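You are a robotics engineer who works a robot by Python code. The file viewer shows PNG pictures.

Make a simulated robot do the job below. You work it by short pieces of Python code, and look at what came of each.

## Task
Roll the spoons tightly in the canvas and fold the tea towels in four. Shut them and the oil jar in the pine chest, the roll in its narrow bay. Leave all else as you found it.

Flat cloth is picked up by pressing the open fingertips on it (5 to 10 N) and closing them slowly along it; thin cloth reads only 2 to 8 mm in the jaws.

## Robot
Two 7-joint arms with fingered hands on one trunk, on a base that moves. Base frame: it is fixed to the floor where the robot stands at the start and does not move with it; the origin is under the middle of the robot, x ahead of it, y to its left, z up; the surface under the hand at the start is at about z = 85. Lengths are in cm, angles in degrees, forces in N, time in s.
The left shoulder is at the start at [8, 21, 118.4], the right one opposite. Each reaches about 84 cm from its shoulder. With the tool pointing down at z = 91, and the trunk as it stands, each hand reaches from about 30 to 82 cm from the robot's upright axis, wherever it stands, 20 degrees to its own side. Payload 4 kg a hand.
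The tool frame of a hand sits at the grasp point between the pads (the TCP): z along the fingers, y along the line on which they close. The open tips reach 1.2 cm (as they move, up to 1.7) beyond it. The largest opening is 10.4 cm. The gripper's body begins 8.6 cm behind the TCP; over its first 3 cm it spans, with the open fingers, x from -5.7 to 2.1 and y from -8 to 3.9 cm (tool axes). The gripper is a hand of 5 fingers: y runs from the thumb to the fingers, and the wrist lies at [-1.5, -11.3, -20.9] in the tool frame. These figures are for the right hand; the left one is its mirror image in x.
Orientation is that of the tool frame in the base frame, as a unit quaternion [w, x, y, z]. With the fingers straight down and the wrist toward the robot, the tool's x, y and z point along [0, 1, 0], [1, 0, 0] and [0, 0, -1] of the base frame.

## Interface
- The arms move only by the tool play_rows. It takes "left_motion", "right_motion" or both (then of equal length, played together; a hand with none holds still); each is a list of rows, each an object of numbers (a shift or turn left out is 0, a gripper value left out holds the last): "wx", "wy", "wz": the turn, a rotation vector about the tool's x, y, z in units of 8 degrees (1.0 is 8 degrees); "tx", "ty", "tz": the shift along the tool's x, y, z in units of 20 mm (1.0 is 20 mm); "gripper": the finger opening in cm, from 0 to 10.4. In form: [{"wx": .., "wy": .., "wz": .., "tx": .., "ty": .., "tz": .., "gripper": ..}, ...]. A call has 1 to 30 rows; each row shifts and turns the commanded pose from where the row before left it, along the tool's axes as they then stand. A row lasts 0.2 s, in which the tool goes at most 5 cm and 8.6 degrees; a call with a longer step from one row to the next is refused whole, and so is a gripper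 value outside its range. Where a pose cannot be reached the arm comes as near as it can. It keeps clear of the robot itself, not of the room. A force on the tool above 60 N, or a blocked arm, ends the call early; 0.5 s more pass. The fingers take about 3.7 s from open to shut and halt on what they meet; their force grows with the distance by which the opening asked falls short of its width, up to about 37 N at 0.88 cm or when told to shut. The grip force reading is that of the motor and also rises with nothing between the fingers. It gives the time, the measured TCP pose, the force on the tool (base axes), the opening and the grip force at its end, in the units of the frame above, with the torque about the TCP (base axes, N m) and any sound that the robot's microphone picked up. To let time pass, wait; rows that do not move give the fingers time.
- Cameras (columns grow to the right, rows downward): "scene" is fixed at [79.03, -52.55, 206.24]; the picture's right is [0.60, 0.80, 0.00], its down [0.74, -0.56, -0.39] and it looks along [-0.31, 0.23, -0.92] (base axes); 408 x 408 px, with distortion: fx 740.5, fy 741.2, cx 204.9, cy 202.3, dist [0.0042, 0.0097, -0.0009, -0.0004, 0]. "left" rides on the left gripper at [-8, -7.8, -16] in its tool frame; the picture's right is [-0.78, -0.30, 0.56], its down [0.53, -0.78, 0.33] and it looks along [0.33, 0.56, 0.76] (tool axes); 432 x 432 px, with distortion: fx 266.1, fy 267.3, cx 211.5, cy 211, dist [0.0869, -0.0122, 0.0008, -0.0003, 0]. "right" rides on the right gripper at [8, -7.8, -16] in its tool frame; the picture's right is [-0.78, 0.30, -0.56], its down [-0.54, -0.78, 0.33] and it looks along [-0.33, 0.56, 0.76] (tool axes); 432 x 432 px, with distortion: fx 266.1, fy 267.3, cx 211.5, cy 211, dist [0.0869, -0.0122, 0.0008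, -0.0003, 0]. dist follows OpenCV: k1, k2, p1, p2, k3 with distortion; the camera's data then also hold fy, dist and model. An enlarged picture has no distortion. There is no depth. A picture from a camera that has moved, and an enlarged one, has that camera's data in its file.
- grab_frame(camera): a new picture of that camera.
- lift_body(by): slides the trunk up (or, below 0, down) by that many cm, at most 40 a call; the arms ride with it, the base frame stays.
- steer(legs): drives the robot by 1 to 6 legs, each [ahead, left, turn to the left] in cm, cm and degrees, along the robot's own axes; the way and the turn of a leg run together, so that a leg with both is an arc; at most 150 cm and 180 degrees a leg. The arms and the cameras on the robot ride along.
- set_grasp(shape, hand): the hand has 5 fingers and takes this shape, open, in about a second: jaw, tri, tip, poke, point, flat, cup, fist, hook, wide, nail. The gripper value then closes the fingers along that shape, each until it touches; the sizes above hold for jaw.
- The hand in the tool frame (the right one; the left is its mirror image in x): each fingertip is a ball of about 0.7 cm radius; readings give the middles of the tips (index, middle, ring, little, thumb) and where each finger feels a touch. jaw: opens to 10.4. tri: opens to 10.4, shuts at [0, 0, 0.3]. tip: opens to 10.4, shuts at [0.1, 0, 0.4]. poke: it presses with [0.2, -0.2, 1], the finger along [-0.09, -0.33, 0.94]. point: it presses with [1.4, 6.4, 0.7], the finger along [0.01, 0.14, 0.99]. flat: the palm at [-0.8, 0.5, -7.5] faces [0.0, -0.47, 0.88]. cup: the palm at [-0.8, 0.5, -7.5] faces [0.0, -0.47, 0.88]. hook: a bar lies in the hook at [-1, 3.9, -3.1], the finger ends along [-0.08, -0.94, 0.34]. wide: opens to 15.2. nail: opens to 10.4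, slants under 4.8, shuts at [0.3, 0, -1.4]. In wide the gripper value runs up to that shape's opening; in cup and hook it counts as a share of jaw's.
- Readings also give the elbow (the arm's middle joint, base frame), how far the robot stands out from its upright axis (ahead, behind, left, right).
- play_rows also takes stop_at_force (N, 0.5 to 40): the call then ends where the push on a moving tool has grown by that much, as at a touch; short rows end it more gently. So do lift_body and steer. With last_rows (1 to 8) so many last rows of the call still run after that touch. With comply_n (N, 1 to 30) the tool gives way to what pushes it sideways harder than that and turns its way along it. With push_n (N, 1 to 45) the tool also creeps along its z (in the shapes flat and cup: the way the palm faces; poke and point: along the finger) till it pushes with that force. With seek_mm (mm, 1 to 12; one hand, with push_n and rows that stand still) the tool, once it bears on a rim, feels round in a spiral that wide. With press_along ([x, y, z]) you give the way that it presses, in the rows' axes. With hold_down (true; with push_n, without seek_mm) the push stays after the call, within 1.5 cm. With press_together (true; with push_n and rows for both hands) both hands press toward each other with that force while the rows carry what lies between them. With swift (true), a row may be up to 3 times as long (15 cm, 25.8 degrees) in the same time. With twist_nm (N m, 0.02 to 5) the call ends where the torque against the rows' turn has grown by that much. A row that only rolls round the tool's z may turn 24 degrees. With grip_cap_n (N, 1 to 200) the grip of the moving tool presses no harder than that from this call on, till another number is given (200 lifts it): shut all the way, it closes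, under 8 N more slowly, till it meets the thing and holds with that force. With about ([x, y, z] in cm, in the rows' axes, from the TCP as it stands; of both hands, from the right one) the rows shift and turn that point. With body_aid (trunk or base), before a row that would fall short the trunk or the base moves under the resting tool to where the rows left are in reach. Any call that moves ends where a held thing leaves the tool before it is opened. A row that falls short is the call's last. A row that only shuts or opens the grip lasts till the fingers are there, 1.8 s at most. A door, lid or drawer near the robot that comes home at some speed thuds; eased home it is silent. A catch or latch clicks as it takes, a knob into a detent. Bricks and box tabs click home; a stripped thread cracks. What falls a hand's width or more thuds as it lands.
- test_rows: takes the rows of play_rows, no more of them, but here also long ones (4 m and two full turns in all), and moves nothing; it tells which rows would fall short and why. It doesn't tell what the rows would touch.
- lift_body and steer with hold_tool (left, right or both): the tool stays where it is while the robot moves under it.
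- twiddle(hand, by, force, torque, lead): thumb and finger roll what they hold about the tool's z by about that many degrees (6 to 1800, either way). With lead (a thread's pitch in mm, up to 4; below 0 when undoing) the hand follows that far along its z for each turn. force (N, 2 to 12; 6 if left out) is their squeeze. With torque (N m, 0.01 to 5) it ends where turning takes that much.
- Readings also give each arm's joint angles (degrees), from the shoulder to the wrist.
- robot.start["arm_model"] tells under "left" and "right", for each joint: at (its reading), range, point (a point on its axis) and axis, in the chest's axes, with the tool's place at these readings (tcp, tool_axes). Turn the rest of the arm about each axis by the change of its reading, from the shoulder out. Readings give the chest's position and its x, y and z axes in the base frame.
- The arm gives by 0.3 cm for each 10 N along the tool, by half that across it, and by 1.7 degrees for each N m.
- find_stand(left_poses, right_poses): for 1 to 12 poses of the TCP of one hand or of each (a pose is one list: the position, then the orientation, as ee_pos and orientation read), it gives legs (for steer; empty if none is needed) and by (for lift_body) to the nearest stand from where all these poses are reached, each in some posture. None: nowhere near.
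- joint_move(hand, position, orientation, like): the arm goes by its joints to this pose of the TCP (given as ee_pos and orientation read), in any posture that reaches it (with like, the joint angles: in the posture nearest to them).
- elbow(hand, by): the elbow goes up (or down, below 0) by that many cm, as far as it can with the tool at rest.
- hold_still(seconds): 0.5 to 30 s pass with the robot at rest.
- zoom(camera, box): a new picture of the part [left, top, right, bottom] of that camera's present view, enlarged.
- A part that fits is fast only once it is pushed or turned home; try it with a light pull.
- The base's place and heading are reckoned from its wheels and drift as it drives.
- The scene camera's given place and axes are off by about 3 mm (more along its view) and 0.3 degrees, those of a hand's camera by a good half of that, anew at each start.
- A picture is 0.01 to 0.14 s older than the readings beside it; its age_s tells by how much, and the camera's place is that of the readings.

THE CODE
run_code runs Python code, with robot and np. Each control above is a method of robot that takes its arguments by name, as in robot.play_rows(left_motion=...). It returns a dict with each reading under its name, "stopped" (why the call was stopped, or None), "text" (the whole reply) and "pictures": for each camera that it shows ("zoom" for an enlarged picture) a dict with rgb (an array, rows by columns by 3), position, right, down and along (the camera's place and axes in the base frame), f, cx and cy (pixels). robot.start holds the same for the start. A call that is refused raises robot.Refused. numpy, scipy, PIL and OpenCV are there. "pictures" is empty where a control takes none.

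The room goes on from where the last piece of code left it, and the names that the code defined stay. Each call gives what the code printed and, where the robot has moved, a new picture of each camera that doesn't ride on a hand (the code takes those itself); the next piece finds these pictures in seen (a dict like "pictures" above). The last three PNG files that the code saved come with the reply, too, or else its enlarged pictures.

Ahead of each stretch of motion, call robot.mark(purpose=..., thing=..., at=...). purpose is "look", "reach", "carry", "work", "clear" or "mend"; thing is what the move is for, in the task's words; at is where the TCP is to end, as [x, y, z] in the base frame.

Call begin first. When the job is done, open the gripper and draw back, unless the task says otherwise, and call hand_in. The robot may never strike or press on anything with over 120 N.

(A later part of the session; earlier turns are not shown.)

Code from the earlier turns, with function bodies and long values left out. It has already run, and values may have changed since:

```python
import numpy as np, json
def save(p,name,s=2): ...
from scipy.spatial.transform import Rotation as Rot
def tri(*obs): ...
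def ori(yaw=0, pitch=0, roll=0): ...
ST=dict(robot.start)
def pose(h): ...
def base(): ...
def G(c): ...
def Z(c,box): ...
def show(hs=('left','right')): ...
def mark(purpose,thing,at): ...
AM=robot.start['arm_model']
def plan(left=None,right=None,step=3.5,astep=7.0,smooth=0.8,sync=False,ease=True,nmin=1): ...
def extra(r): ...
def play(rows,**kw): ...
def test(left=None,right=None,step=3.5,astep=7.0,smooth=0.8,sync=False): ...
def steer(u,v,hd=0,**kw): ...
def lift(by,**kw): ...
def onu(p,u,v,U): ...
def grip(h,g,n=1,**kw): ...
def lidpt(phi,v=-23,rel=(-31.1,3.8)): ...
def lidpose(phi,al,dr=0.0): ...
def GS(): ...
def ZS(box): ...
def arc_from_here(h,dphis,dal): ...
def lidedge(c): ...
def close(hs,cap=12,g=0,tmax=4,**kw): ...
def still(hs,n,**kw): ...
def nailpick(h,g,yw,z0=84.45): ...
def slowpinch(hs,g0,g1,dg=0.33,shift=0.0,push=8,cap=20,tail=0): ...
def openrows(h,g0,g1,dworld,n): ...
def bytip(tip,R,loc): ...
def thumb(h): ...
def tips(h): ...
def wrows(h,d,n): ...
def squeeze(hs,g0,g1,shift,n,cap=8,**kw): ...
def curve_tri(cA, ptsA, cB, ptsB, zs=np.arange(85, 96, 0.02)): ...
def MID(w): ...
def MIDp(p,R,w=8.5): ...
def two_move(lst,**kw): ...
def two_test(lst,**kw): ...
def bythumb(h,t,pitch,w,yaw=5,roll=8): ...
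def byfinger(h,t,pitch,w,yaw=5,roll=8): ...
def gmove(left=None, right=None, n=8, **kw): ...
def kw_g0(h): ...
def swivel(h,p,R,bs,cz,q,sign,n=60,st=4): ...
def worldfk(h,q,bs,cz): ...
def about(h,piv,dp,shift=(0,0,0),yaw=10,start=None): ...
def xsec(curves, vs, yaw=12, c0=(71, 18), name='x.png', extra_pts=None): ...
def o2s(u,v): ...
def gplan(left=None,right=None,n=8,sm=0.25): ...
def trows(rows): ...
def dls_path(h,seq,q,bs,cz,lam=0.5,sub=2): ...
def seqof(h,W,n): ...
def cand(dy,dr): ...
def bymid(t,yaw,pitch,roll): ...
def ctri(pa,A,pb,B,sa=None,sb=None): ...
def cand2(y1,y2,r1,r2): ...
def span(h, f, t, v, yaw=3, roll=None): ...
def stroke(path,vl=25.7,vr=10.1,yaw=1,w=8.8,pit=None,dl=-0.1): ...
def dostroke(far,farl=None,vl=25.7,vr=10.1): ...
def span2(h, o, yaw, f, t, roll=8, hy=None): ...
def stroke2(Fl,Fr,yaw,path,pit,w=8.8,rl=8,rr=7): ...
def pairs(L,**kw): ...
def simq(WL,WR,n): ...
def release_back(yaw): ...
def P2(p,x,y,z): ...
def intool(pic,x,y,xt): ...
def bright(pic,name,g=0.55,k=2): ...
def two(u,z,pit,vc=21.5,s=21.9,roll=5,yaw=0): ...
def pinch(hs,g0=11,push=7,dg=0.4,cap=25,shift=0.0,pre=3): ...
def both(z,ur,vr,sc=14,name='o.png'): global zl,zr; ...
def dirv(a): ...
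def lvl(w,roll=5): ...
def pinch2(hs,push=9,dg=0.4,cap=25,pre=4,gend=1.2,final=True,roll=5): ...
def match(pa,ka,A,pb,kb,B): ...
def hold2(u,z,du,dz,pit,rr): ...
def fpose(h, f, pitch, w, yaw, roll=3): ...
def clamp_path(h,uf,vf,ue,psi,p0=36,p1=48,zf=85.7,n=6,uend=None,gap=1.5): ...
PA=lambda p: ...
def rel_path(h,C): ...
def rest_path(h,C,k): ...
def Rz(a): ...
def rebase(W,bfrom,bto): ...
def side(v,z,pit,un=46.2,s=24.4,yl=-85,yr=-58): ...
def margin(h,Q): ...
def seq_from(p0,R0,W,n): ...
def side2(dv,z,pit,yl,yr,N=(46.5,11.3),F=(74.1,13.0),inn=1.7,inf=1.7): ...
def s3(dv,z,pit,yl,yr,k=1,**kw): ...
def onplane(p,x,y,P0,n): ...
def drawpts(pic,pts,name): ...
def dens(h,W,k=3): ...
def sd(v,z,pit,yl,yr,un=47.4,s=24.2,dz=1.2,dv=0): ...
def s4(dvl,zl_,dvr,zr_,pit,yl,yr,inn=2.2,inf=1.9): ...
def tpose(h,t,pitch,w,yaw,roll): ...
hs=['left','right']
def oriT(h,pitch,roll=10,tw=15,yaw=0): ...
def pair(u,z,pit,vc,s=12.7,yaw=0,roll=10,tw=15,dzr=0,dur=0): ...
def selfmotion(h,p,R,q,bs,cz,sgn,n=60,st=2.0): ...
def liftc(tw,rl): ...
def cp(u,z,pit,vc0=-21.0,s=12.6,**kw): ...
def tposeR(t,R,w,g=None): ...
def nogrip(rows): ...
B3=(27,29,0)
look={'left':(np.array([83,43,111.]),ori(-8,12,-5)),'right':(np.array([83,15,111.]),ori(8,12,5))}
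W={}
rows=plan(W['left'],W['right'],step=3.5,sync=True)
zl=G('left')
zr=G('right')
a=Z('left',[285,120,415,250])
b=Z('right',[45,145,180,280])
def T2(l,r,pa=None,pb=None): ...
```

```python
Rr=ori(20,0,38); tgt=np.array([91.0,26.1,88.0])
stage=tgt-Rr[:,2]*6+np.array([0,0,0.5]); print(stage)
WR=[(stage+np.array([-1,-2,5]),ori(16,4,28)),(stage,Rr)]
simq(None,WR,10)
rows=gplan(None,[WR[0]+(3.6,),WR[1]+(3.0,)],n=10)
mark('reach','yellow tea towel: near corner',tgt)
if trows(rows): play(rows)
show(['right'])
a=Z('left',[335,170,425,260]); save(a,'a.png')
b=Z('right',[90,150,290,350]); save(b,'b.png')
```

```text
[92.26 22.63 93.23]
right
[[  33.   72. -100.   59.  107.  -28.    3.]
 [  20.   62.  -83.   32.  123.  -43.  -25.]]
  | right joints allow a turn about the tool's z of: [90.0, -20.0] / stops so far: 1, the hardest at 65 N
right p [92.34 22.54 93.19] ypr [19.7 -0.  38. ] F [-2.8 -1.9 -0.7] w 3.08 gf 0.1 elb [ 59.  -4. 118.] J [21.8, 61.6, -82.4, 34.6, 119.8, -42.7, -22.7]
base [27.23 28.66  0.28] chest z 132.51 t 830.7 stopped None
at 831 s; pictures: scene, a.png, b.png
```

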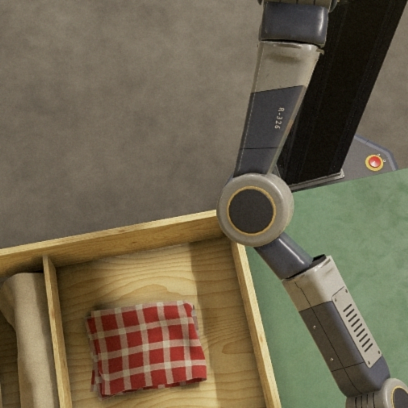

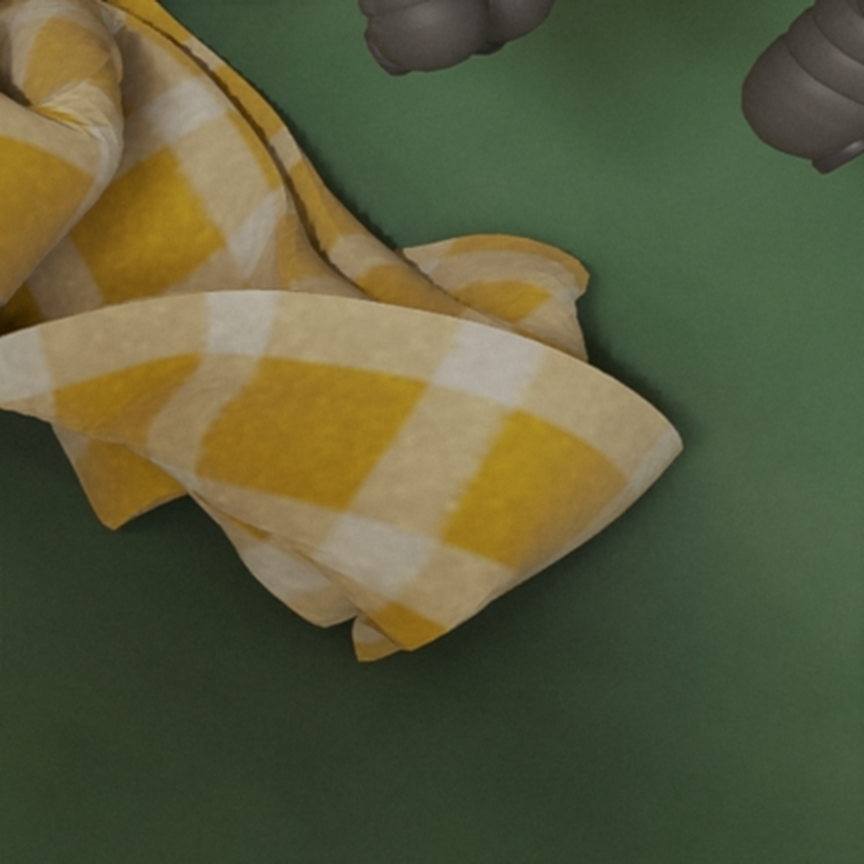

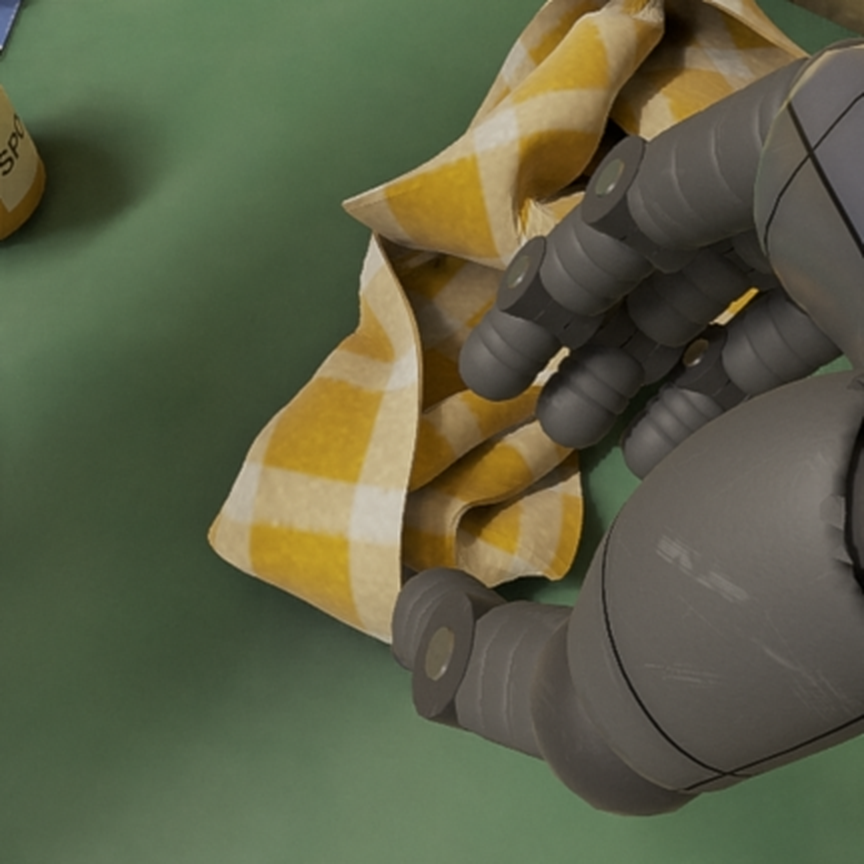

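```python
print('tip',T2((682,446),(398,646)),'cross2',T2((500,335),(405,508)),'cross inner',T2((385,555),(243,490)),'blob',T2((588,277),(560,578)))
Rr=ori(20,0,36); tgt=np.array([90.9,26.0,88.1])
pts=[tgt+Rr@np.array(t) for t in ([0,0,0.3],[0.6,2.0,0.35],[-1.1,2.0,0.35],[-2.8,2.1,0],[-4.2,2.2,-1.2],[0,-2.1,0.3])]
print(np.round(pts,1))
drawpts(a,pts,'a.png'); drawpts(b,pts,'b.png')
rows=gplan(None,[(tgt,Rr,2.6)],n=5); print(trows(rows))
```

```text
tip ([90.4, 24.1, 86.9], 0.11) cross2 ([92.3, 25.2, 89.0], 0.12) cross inner ([90.7, 28.4, 88.5], 0.13) blob ([94.0, 22.5, 85.8], 0.05)
[[90.8 26.2 87.9]
 [92.5 27.3 88.2]
 [93.  26.  87.2]
 [93.6 24.6 86.5]
 [94.4 22.9 86.6]
 [88.9 25.4 87.9]]
True
at 831 s; pictures: scene, a.png, b.png
```

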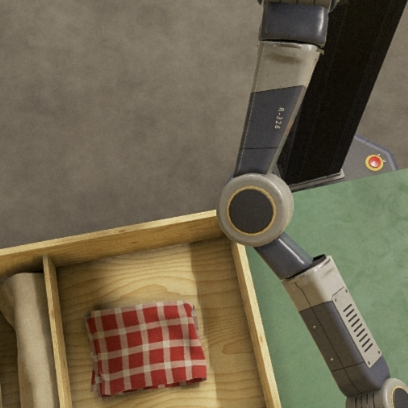

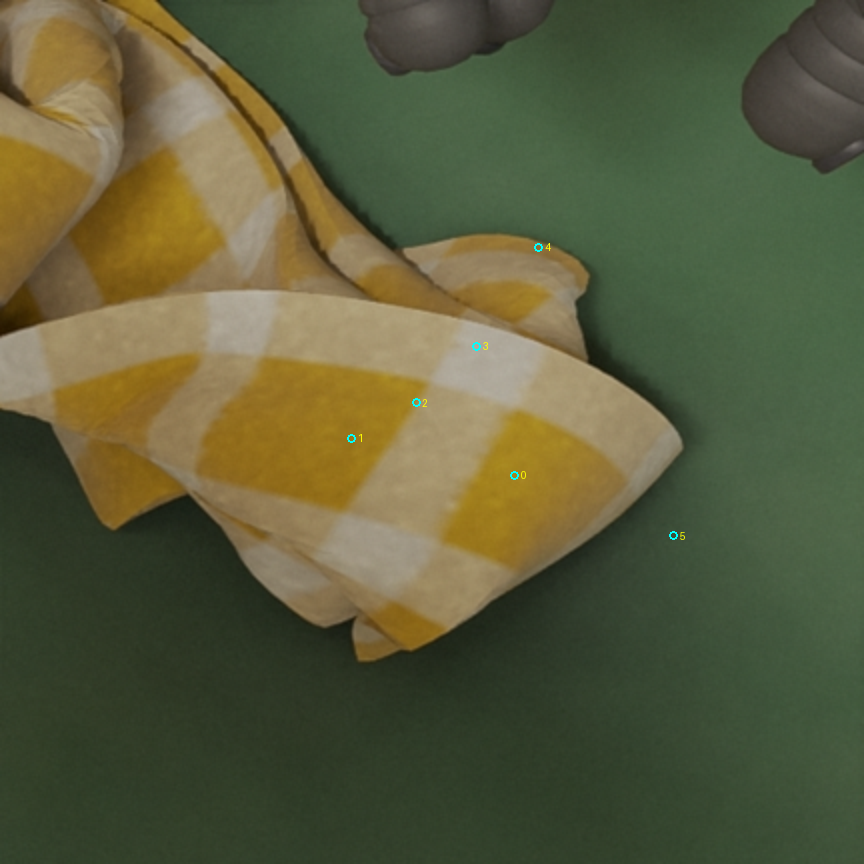

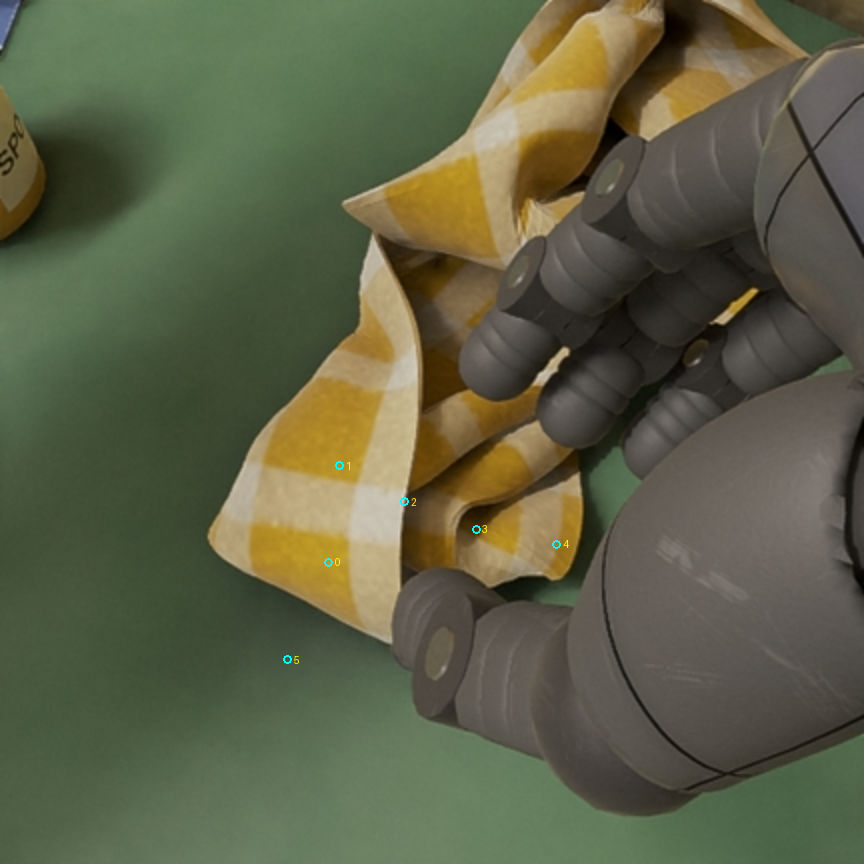

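```python
Rr=ori(10,40,0)
WR=[(np.array([87.5,23.5,93]),ori(16,20,18),3.2),(np.array([85.3,25.2,89.3]),Rr,3.4)]
simq(None,[w[:2] for w in WR],10)
rows=gplan(None,WR,n=10)
if trows(rows): play(rows)
show(['right'])
a=Z('left',[335,180,425,270]); save(a,'a.png')
b=Z('right',[120,170,280,330]); save(b,'b.png')
```

```text
right
[[ 41.  48. -92.  74.  35. -19.  36.]
 [  8.   8. -36.  71. -82. -16.  90.]]
  | right joints allow a turn about the tool's z of: [280.0, -10.0] / stops so far: 1, the hardest at 65 N
right p [85.16 25.16 89.27] ypr [10.2 39.9 -0. ] F [-0.6  0.8  0.7] w 3.35 gf 0.2 elb [ 37.   6. 102.] J [11.4, 6.9, -39.3, 72.4, -81.1, -16.6, 89.2]
base [27.23 28.66  0.28] chest z 132.48 t 833.5 stopped None
at 833 s; pictures: scene, a.png, b.png
```

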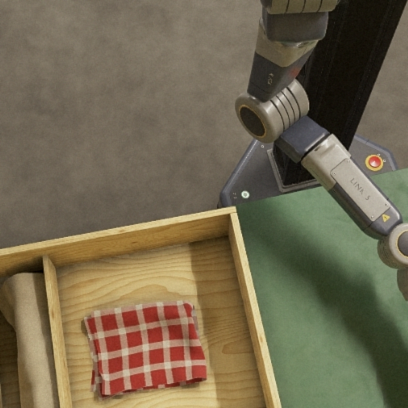

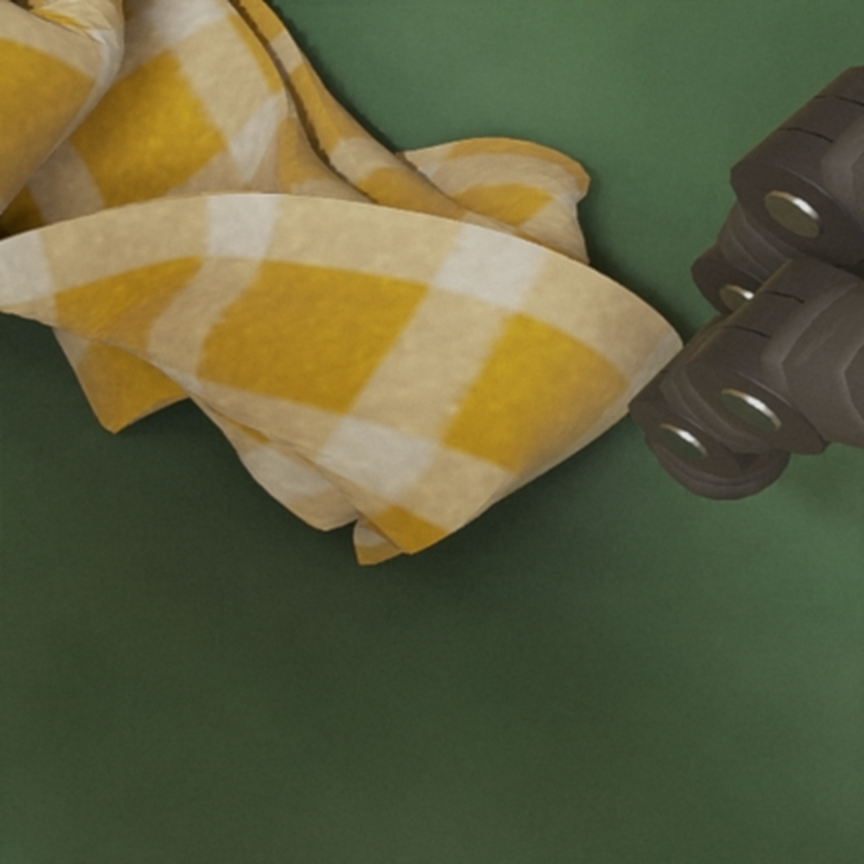

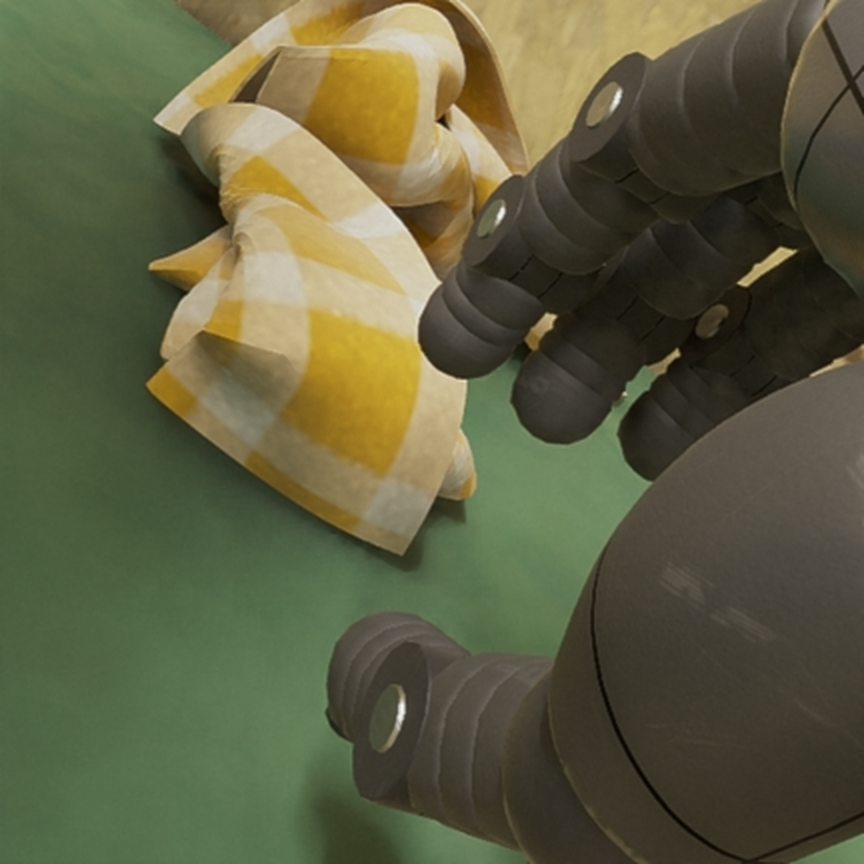

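```python
R2=ori(10,15,0); tgt=np.array([91.2,26.7,87.9])
WR=[(np.array([88.8,26.2,91.3]),ori(10,27,0),4.0),(np.array([91.0,26.7,90.2]),ori(10,17,0),4.2),(tgt,R2,4.2)]
rows=gplan(None,WR,n=9)
mark('reach','yellow tea towel: near corner',tgt)
if trows(rows): play(rows)
show(['right'])
a=Z('left',[325,170,425,270]); save(a,'a.png')
b=Z('right',[120,170,280,330]); save(b,'b.png')
```

```text
| right joints allow a turn about the tool's z of: [80.0, -90.0] / stops so far: 1, the hardest at 65 N
right p [91.3  26.77 88.02] ypr [ 9.9 15.   0.2] F [-0.3 -0.3  1.3] w 4.16 gf 0.1 elb [ 50.   6. 106.] J [3.5, 33.0, -43.1, 58.5, -7.6, -38.1, 38.5]
base [27.23 28.66  0.28] chest z 132.48 t 836.4 stopped None
at 836 s; pictures: scene, a.png, b.png
```

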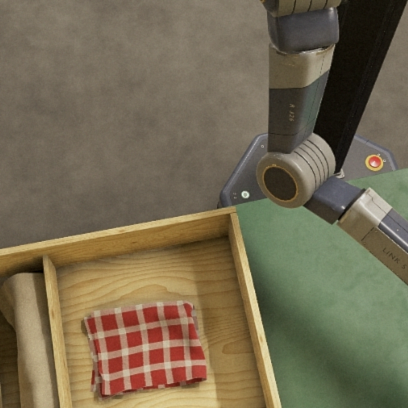

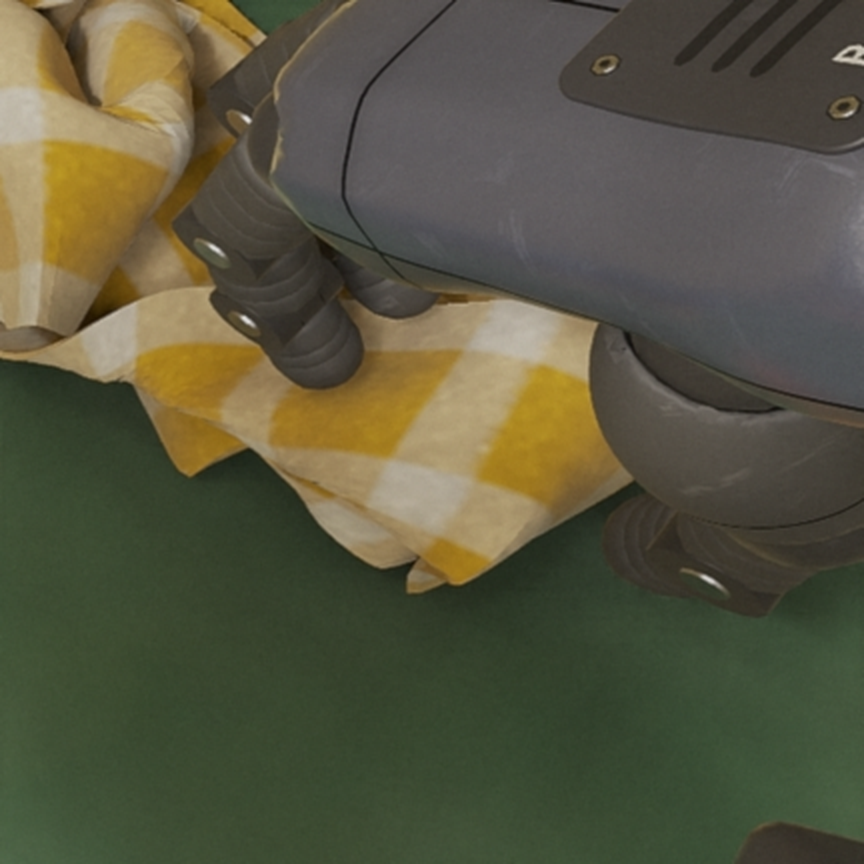

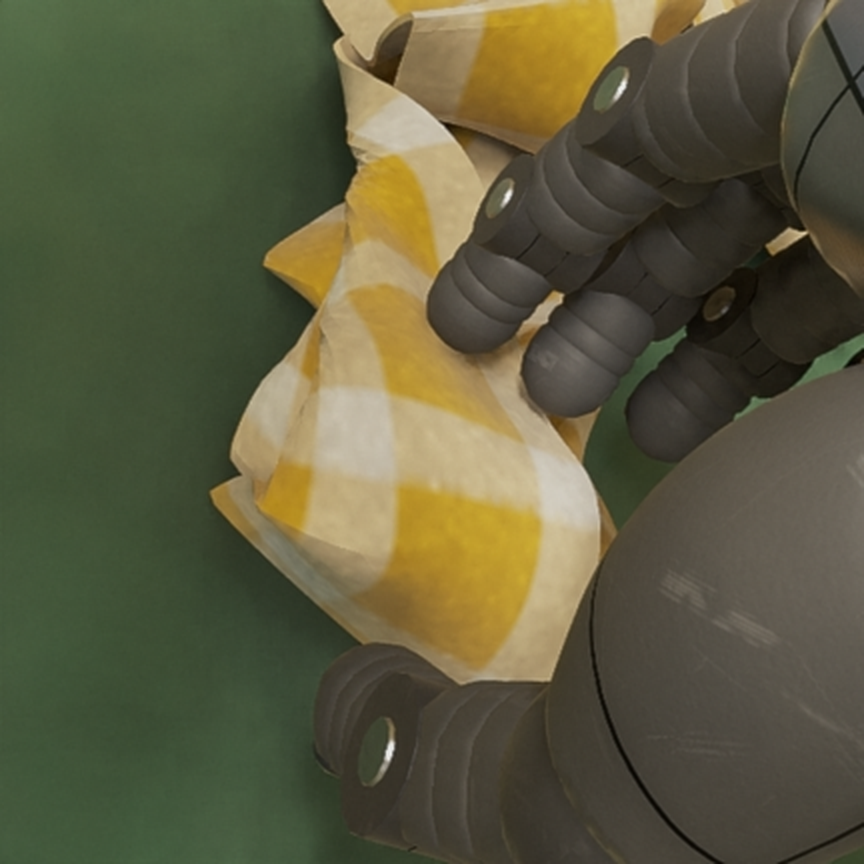

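```python
mark('work','yellow tea towel: pinch near a corner',(91.2,26.8,87.2))
WR=[(np.array([91.2,26.9,87.3]),ori(10,9,0),3.6),(np.array([91.2,26.9,87.15]),ori(10,6,0),2.4),(np.array([91.2,26.9,87.2]),ori(10,6,0),1.2)]
play(gplan(None,WR,n=6),grip_cap_n=15)
close('right',15,0,0)
show(['right'])
play(plan(None,[(np.array([89.5,26.5,94]),ori(8,8,0))],step=2.5))
show(['right'])
a=Z('left',[280,130,432,282]); save(a,'a.png')
b=Z('right',[100,170,280,350]); save(b,'b.png')
```

```text
| right joints allow a turn about the tool's z of: [70.0, -70.0] / stops so far: 1, the hardest at 65 N
  | right joints allow a turn about the tool's z of: [70.0, -70.0] / stops so far: 1, the hardest at 65 N
right p [91.25 26.9  87.25] ypr [10.2  6.2 -0.2] F [ 0.8 -0.9  4.2] w 0.87 gf 14.5 elb [ 53.   6. 108.] J [0.8, 39.1, -42.8, 52.6, 3.7, -45.1, 32.2]
base [27.23 28.66  0.28] chest z 132.49 t 839.1 stopped None
  | right joints allow a turn about the tool's z of: [90.0, -100.0] / stops so far: 1, the hardest at 65 N
right p [89.42 26.42 93.97] ypr [ 7.8  7.6 -0. ] F [1.1 0.4 0.8] w 0.32 gf 15.0 elb [ 52.   5. 108.] J [5.0, 37.1, -43.7, 69.4, 1.8, -58.3, 33.4]
base [27.23 28.66  0.28] chest z 132.48 t 840.5 stopped None
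at 841 s; pictures: scene, a.png, b.png
```

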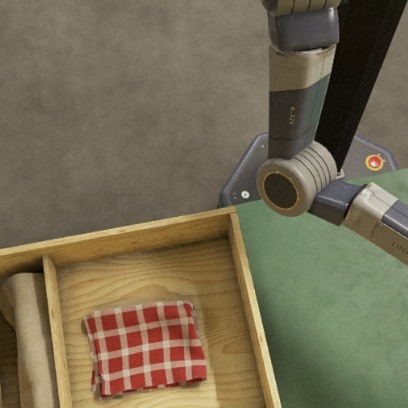

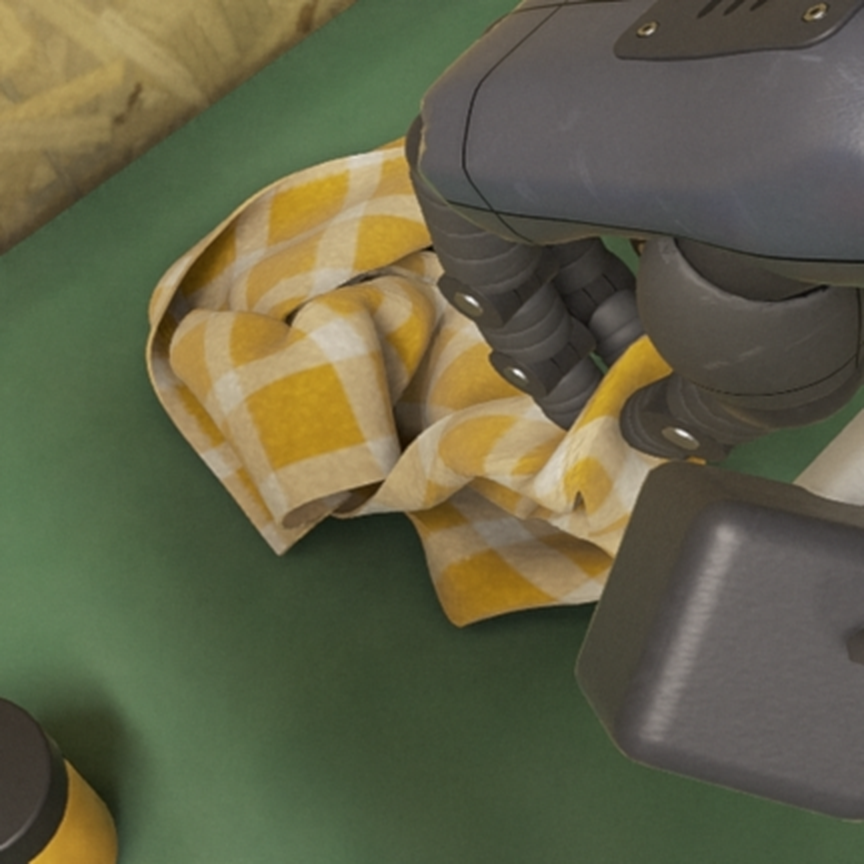

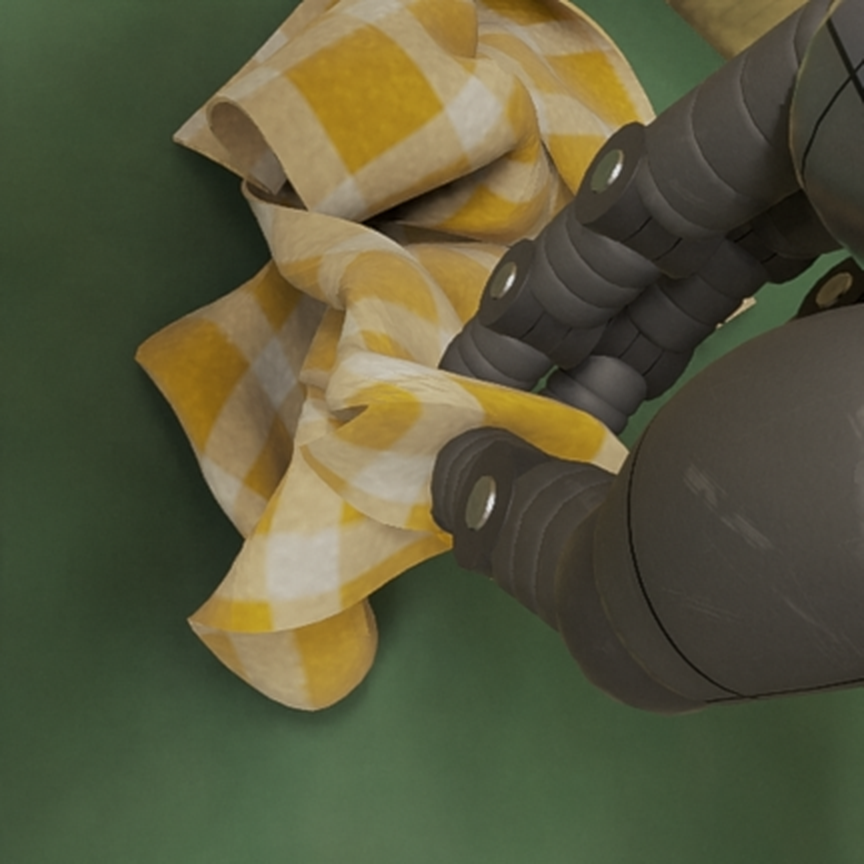

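```python
WR=[(np.array([86,25.5,108]),ori(4,10,0)),(np.array([78,24,128]),ori(0,18,4))]
WL=[(np.array([78,44,110.]),ori(-4,6,-32)),(np.array([72,42,108.]),ori(0,0,-62))]
simq(WL,WR,14)
rows=plan(WL,WR,step=3.2,sync=True)
mark('carry','yellow tea towel: lift to unfurl',WR[-1][0])
if trows(rows): play(rows); robot.hold_still(seconds=0.6)
show(hs)
zl=G('left'); zr=G('right'); save(zl,'a.png'); save(zr,'b.png')
```

```text
left
[[ 51.  33. -48. 107.  50. -78.  21.]
 [ 63.   9. -43. 107.  67. -80.  13.]]
right
[[   6.   43.  -41.   90.    3.  -83.   34.]
 [   1.   64.  -32.  110.    9. -115.   37.]]
  | left joints allow a turn about the tool's z of: [170.0, -160.0] / right joints allow a turn about the tool's z of: [0.0, -170.0] / stops so far: 1, the hardest at 65 N
left p [ 72.03  41.93 108.01] ypr [  0.   -0.  -62.1] F [-3.   3.2  2.4] w 4.15 gf 0.0 elb [ 35.  53. 103.] J [61.4, 8.1, -40.9, 107.9, 66.6, -80.6, 12.9]
right p [ 77.94  23.86 127.96] ypr [ 0.4 18.2  4. ] F [ 0.9 -0.4  0.6] w 0.31 gf 15.0 elb [ 62.   5. 119.] J [4.4, 66.1, -35.9, 111.1, 13.3, -115.3, 41.8]
base [27.23 28.66  0.28] chest z 132.53 t 844.4 stopped None
at 845 s; pictures: scene, a.png, b.png
```

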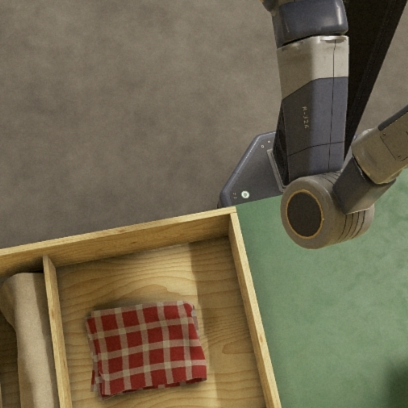

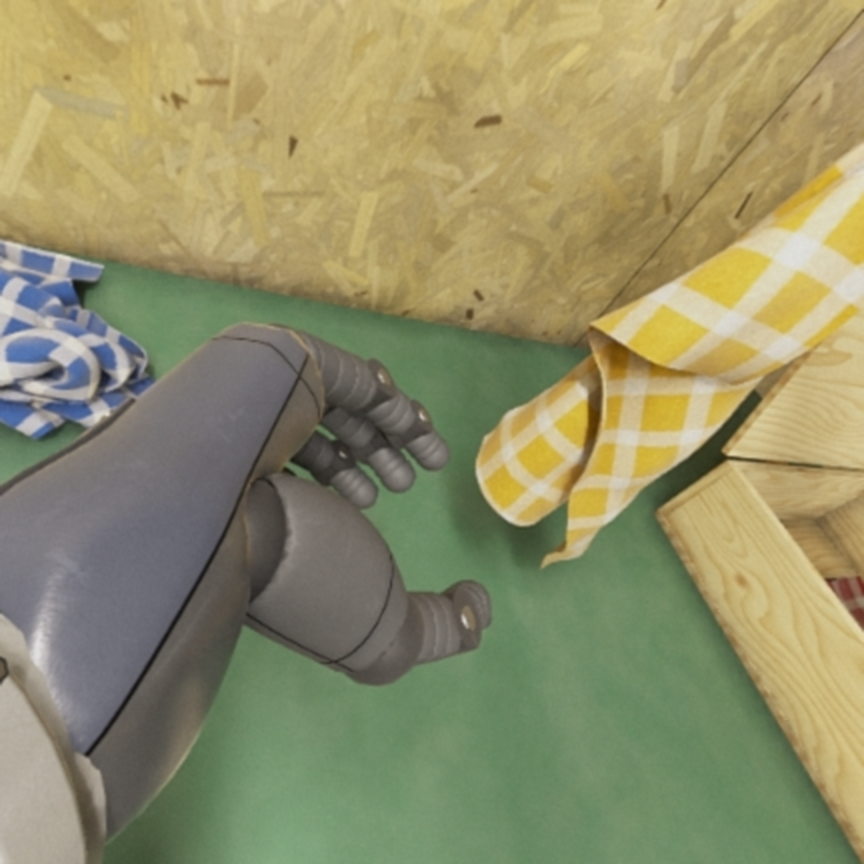

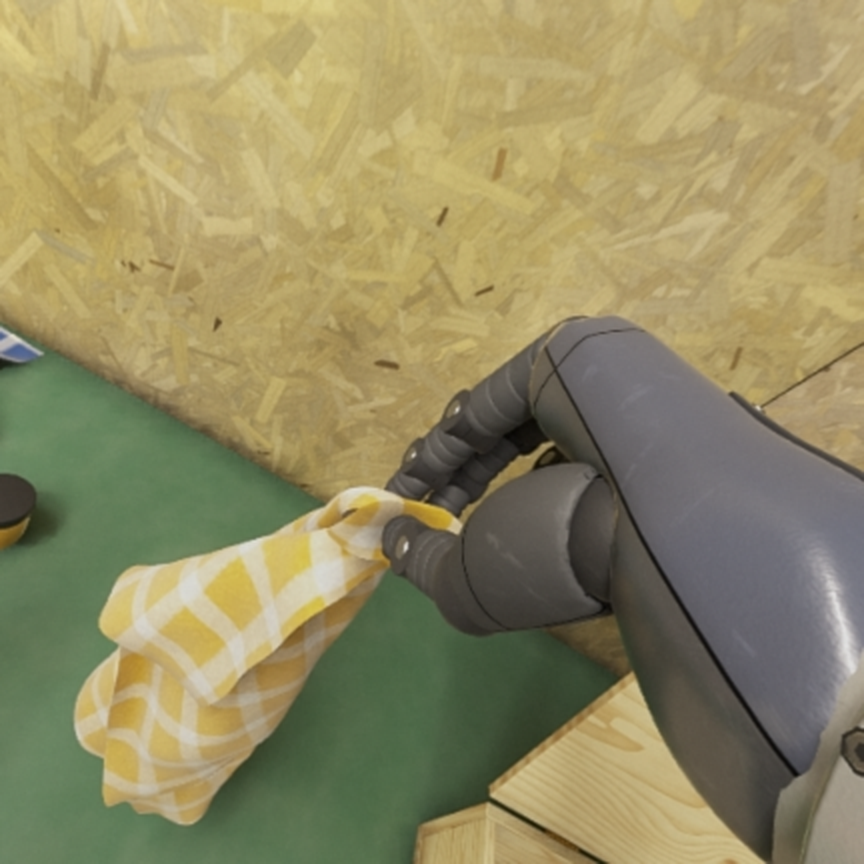

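```python
a=Z('left',[222,85,432,295]); save(a,'a.png')
b=Z('right',[25,230,215,420]); save(b,'b.png')
```

```text
at 849 s; pictures: a.png, b.png
```

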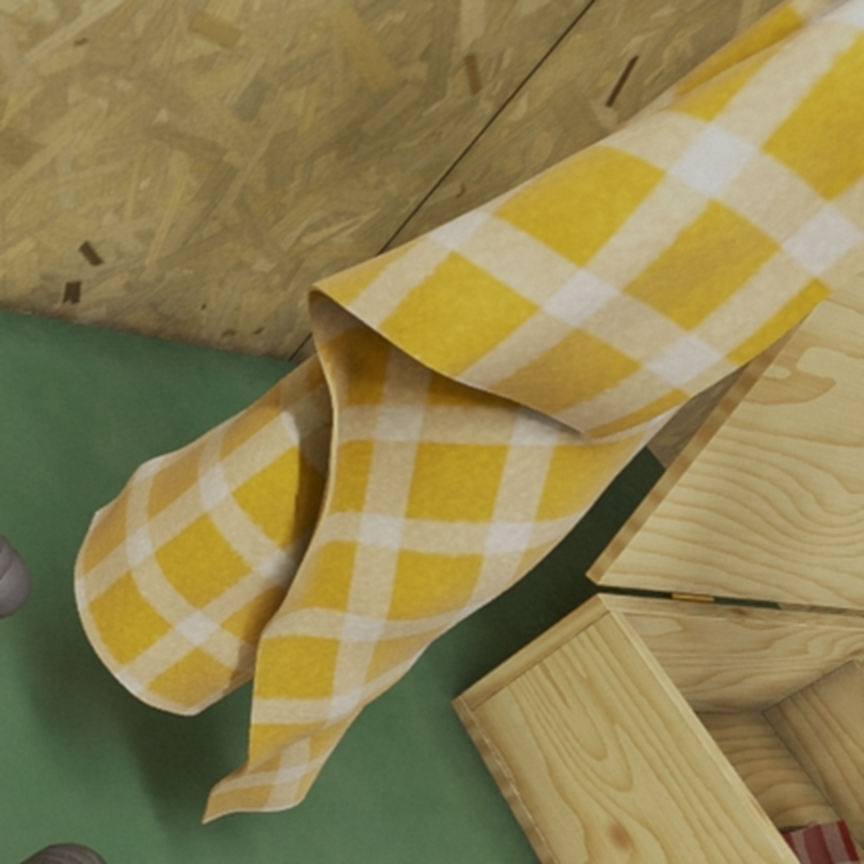

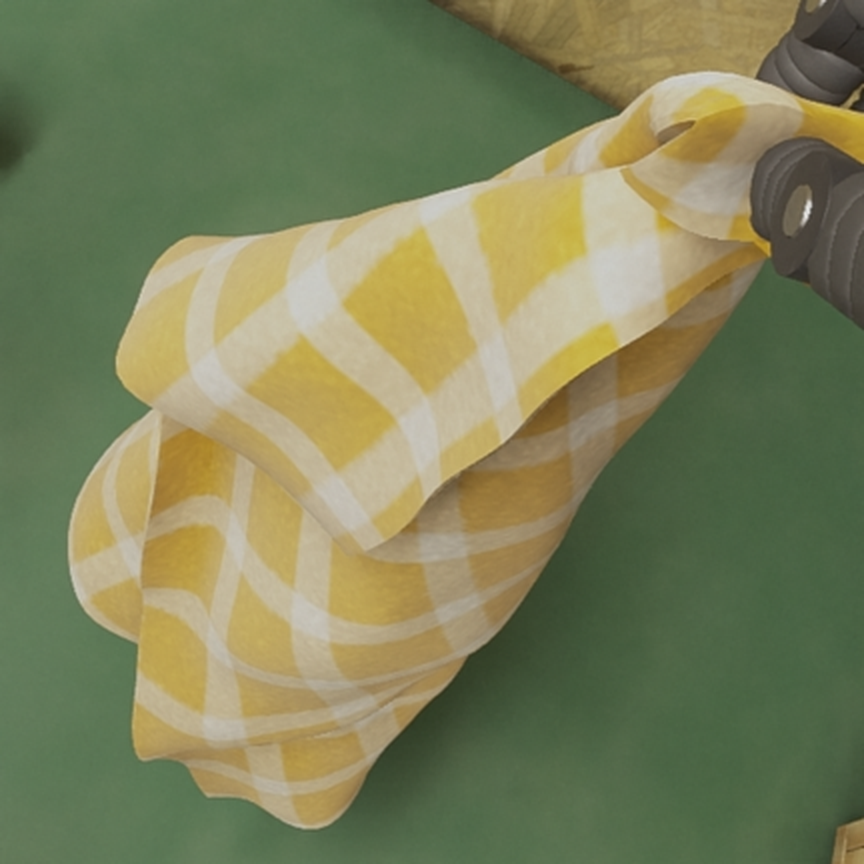

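```python
a=Z('left',[222,85,432,295]); b=Z('right',[25,230,215,420]); save(a,'a.png'); save(b,'b.png')
for n_,l,r in [('cross A (hem stripe, 1st)',(682,360),(335,497)),('cross B (hem stripe, 2nd)',(820,245),(418,415)),('cross C',(578,297),(210,378)),('cross D',(712,160),(312,293)),('corner',(585,434),(365,552)),('side turn',(315,290),(120,365)),('lowest',(204,822),(207,797))]:
    print(n_,T2(l,r))
```

```text
cross A (hem stripe, 1st) ([76.1, 26.4, 115.3], 0.06)
cross B (hem stripe, 2nd) ([76.4, 26.1, 118.6], 0.15)
cross C ([77.1, 29.5, 115.5], 0.11)
cross D ([77.7, 28.9, 118.8], 0.05)
corner ([76.8, 24.8, 112.0], 0.24)
side turn ([79.5, 31.7, 111.8], 1.35)
lowest ([76.4, 22.0, 90.8], 0.08)
at 849 s; pictures: a.png, b.png
```

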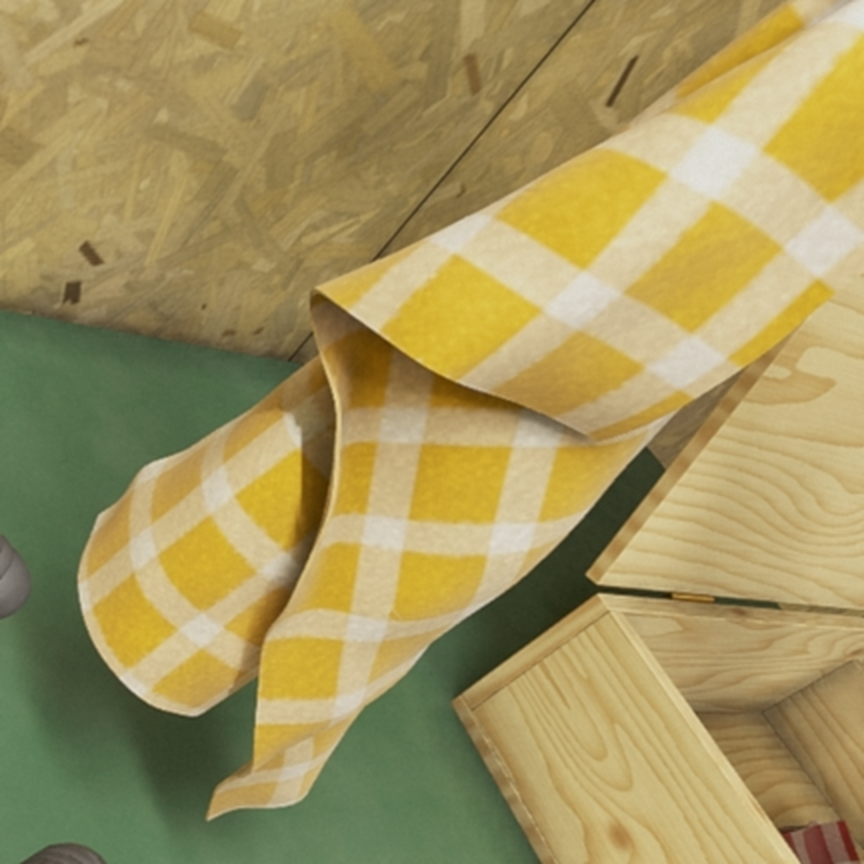

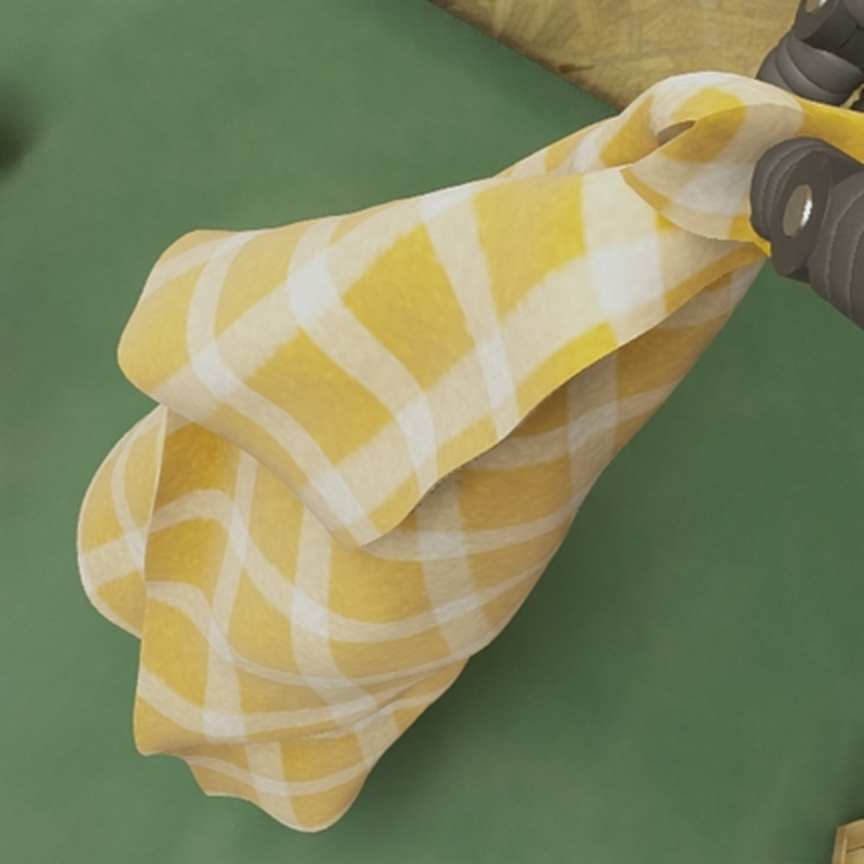

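```python
a=Z('left',[250,225,325,300]); save(a,'a.png')
b=Z('right',[35,355,112,432]); save(b,'b.png')
```

```text
at 849 s; pictures: a.png, b.png
```

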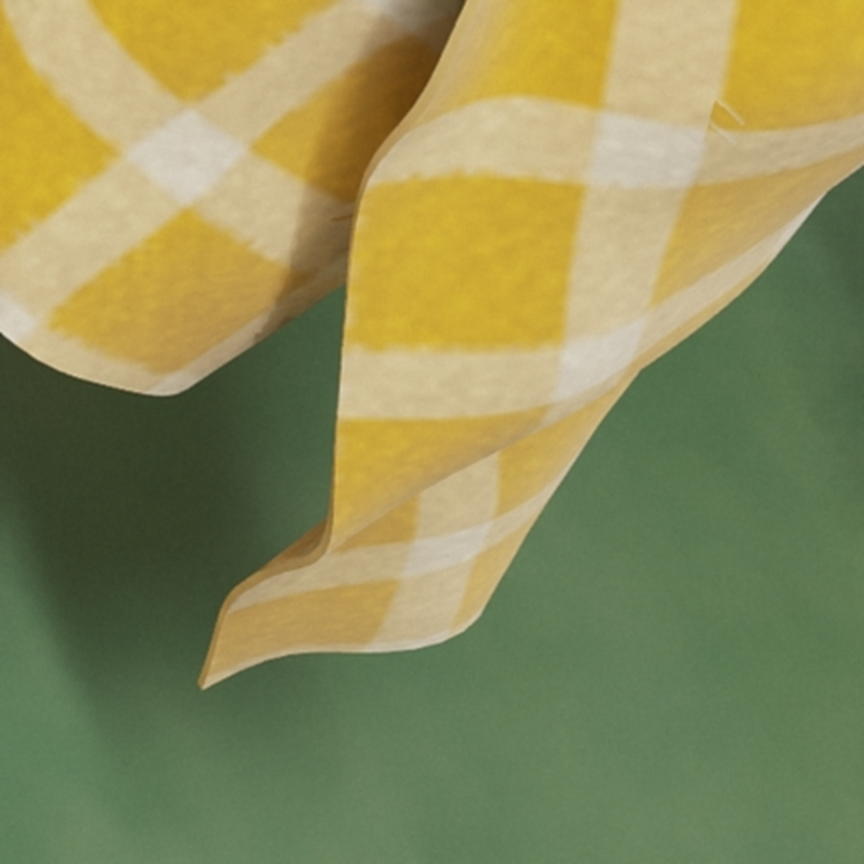

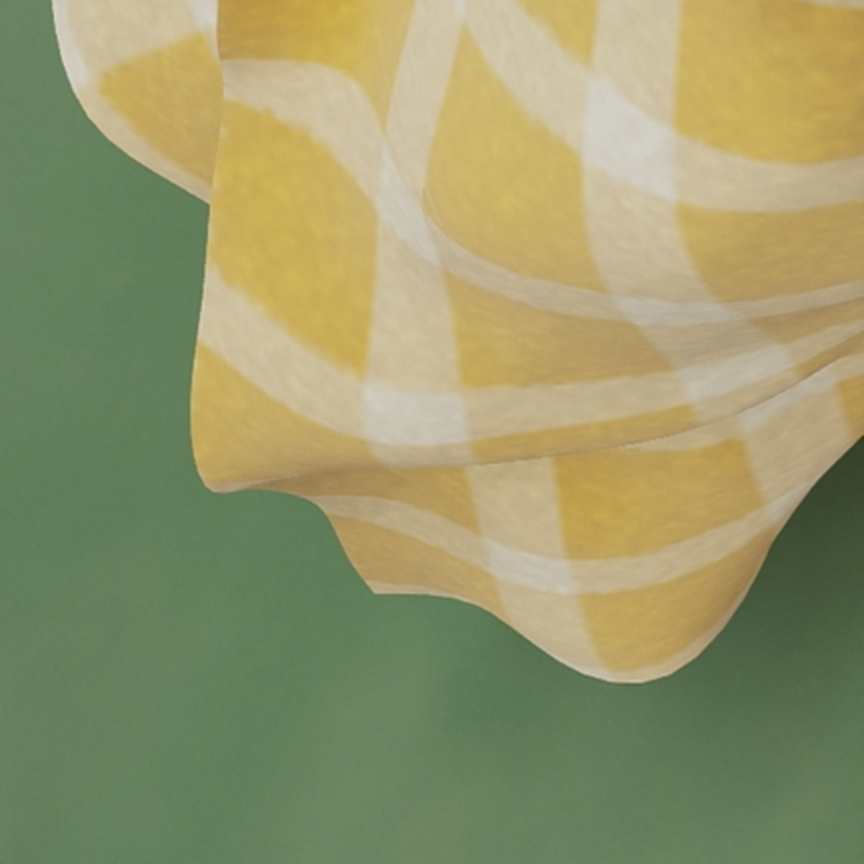

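```python
for n_,l,r in [('tip',(203,687),(374,592)),('cross1',(450,548),(530,570)),('hem@1',(405,648),(590,672)),('side@1',(228,597),(325,505)),('cross2',(600,370),(415,415)),('side@2',(340,385),(203,305)),('cross3',(650,150),(410,215))]:
    print(n_,T2(l,r))
```

```text
tip ([76.4, 22.1, 91.1], 0.06)
cross1 ([76.1, 21.3, 95.5], 0.06)
hem@1 ([76.1, 19.4, 92.3], 0.08)
side@1 ([76.5, 23.5, 93.7], 0.1)
cross2 ([75.6, 24.2, 101.2], 0.02)
side@2 ([76.3, 26.5, 99.7], 0.05)
cross3 ([76.5, 25.6, 104.1], 0.07)
at 849 s; pictures: none, as the robot has not moved
```

```python
print(np.round(AM['right']['point'],1))
pR,RR=pose('right'); pL,RL=pose('left')
def turn_about(R,ax,deg): return Rot.from_rotvec(np.array(ax)/np.linalg.norm(ax)*np.radians(deg)).as_matrix()@R
for cz,zR in ((145.5,139),(145.5,136)):
  dz=cz-132.5
  for ang in (150,120,-120):
    for tilt in (0,1):
        ax=[0,0,1] if tilt==0 else -RR[:,2]
        seq=[(pR+np.array([-4*t,0,dz+(zR-141)*t]),turn_about(RR,ax,ang*t)) for t in np.linspace(0,1,25)[1:]]
        Q=dls_path('right',seq,ST['right_joint angles'],base(),cz)
        print(cz,zR,ang,tilt,round(margin('right',Q)),Q[-1].round(0),'minJ6',Q[:,5].min().round(0),'minJ4',Q[:,3].min().round(0))
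for yaw in (-60,-30,60):
  for roll in (-105,-120):
    Rl=ori(yaw,0,roll); p=np.array([74,24,103.5])
    Q=dls_path('left',seq_from(pL+[0,0,13],RL,[(p-Rl[:,2]*8,Rl),(p,Rl)],24),ST['left_joint angles'],base(),145.5)
    wr=p+Rl@np.array([1.5,-11.3,-20.9])
    print(yaw,roll,round(margin('left',Q)),Q[-1].round(0),'wrist',wr.round(0))
```

```text
[[  7.7 -20.8   7.1]
 [  7.7 -20.8   0.1]
 [  8.3 -29.8   0.2]
 [  8.3 -50.9  -0.8]
 [ 14.7 -47.4   5.7]
 [ 28.9 -44.1  19.9]
 [ 33.2 -44.1  14.3]]
145.5 139 150 0 -25 [  -3.   87.  -28.   29.   93. -140.  -92.] minJ6 -140.0 minJ4 29.0
145.5 139 150 1 -11 [   8.   82.  -36.   71.   88. -126.  -89.] minJ6 -126.0 minJ4 71.0
145.5 139 120 0 -9 [   7.   74.  -20.   56.   94. -124.  -61.] minJ6 -124.0 minJ4 56.0
145.5 139 120 1 -1 [  13.   74.  -30.   83.   84. -116.  -64.] minJ6 -116.0 minJ4 83.0
145.5 139 -120 0 -45 [ -28.   84.  -25.   34.  -29. -160.  117.] minJ6 -160.0 minJ4 34.0
145.5 139 -120 1 -42 [ -27.   75.  -13.   71.  -29. -157.  126.] minJ6 -157.0 minJ4 71.0
145.5 136 150 0 -24 [  -2.   83.  -30.   32.   92. -139.  -94.] minJ6 -139.0 minJ4 32.0
145.5 136 150 1 -9 [  10.   78.  -38.   73.   87. -124.  -91.] minJ6 -124.0 minJ4 73.0
145.5 136 120 0 -8 [   8.   71.  -22.   58.   93. -123.  -64.] minJ6 -123.0 minJ4 58.0
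145.5 136 120 1 2 [  15.   70.  -33.   86.   82. -113.  -66.] minJ6 -113.0 minJ4 86.0
145.5 136 -120 0 -44 [ -29.   80.  -23.   36.  -29. -159.  121.] minJ6 -159.0 minJ4 36.0
145.5 136 -120 1 -40 [ -27.   70.  -12.   73.  -29. -155.  128.] minJ6 -155.0 minJ4 73.0
-60 -105 -2982 [ 3089. -1144.  -854. -2575.   905.  -637. -1306.] wrist [85. 44. 97.]
-60 -120 -1998 [ 357. 1846. -459. 1434. -171. 2040.    7.] wrist [83. 42. 92.]
-30 -105 -78 [ -20.   39.  -83.  -19.  201. -100.  -42.] wrist [74. 47. 97.]
-30 -120 -87 [ -12.   28.  -99.  -13.  218. -106.  -38.] wrist [73. 45. 92.]
60 -105 1 [106. -41. -40.  26. 115. -82. -98.] wrist [51. 24. 97.]
60 -120 -22 [117. -32. -75.   5. 141. -97. -96.] wrist [53. 23. 92.]
at 849 s; pictures: none, as the robot has not moved
```

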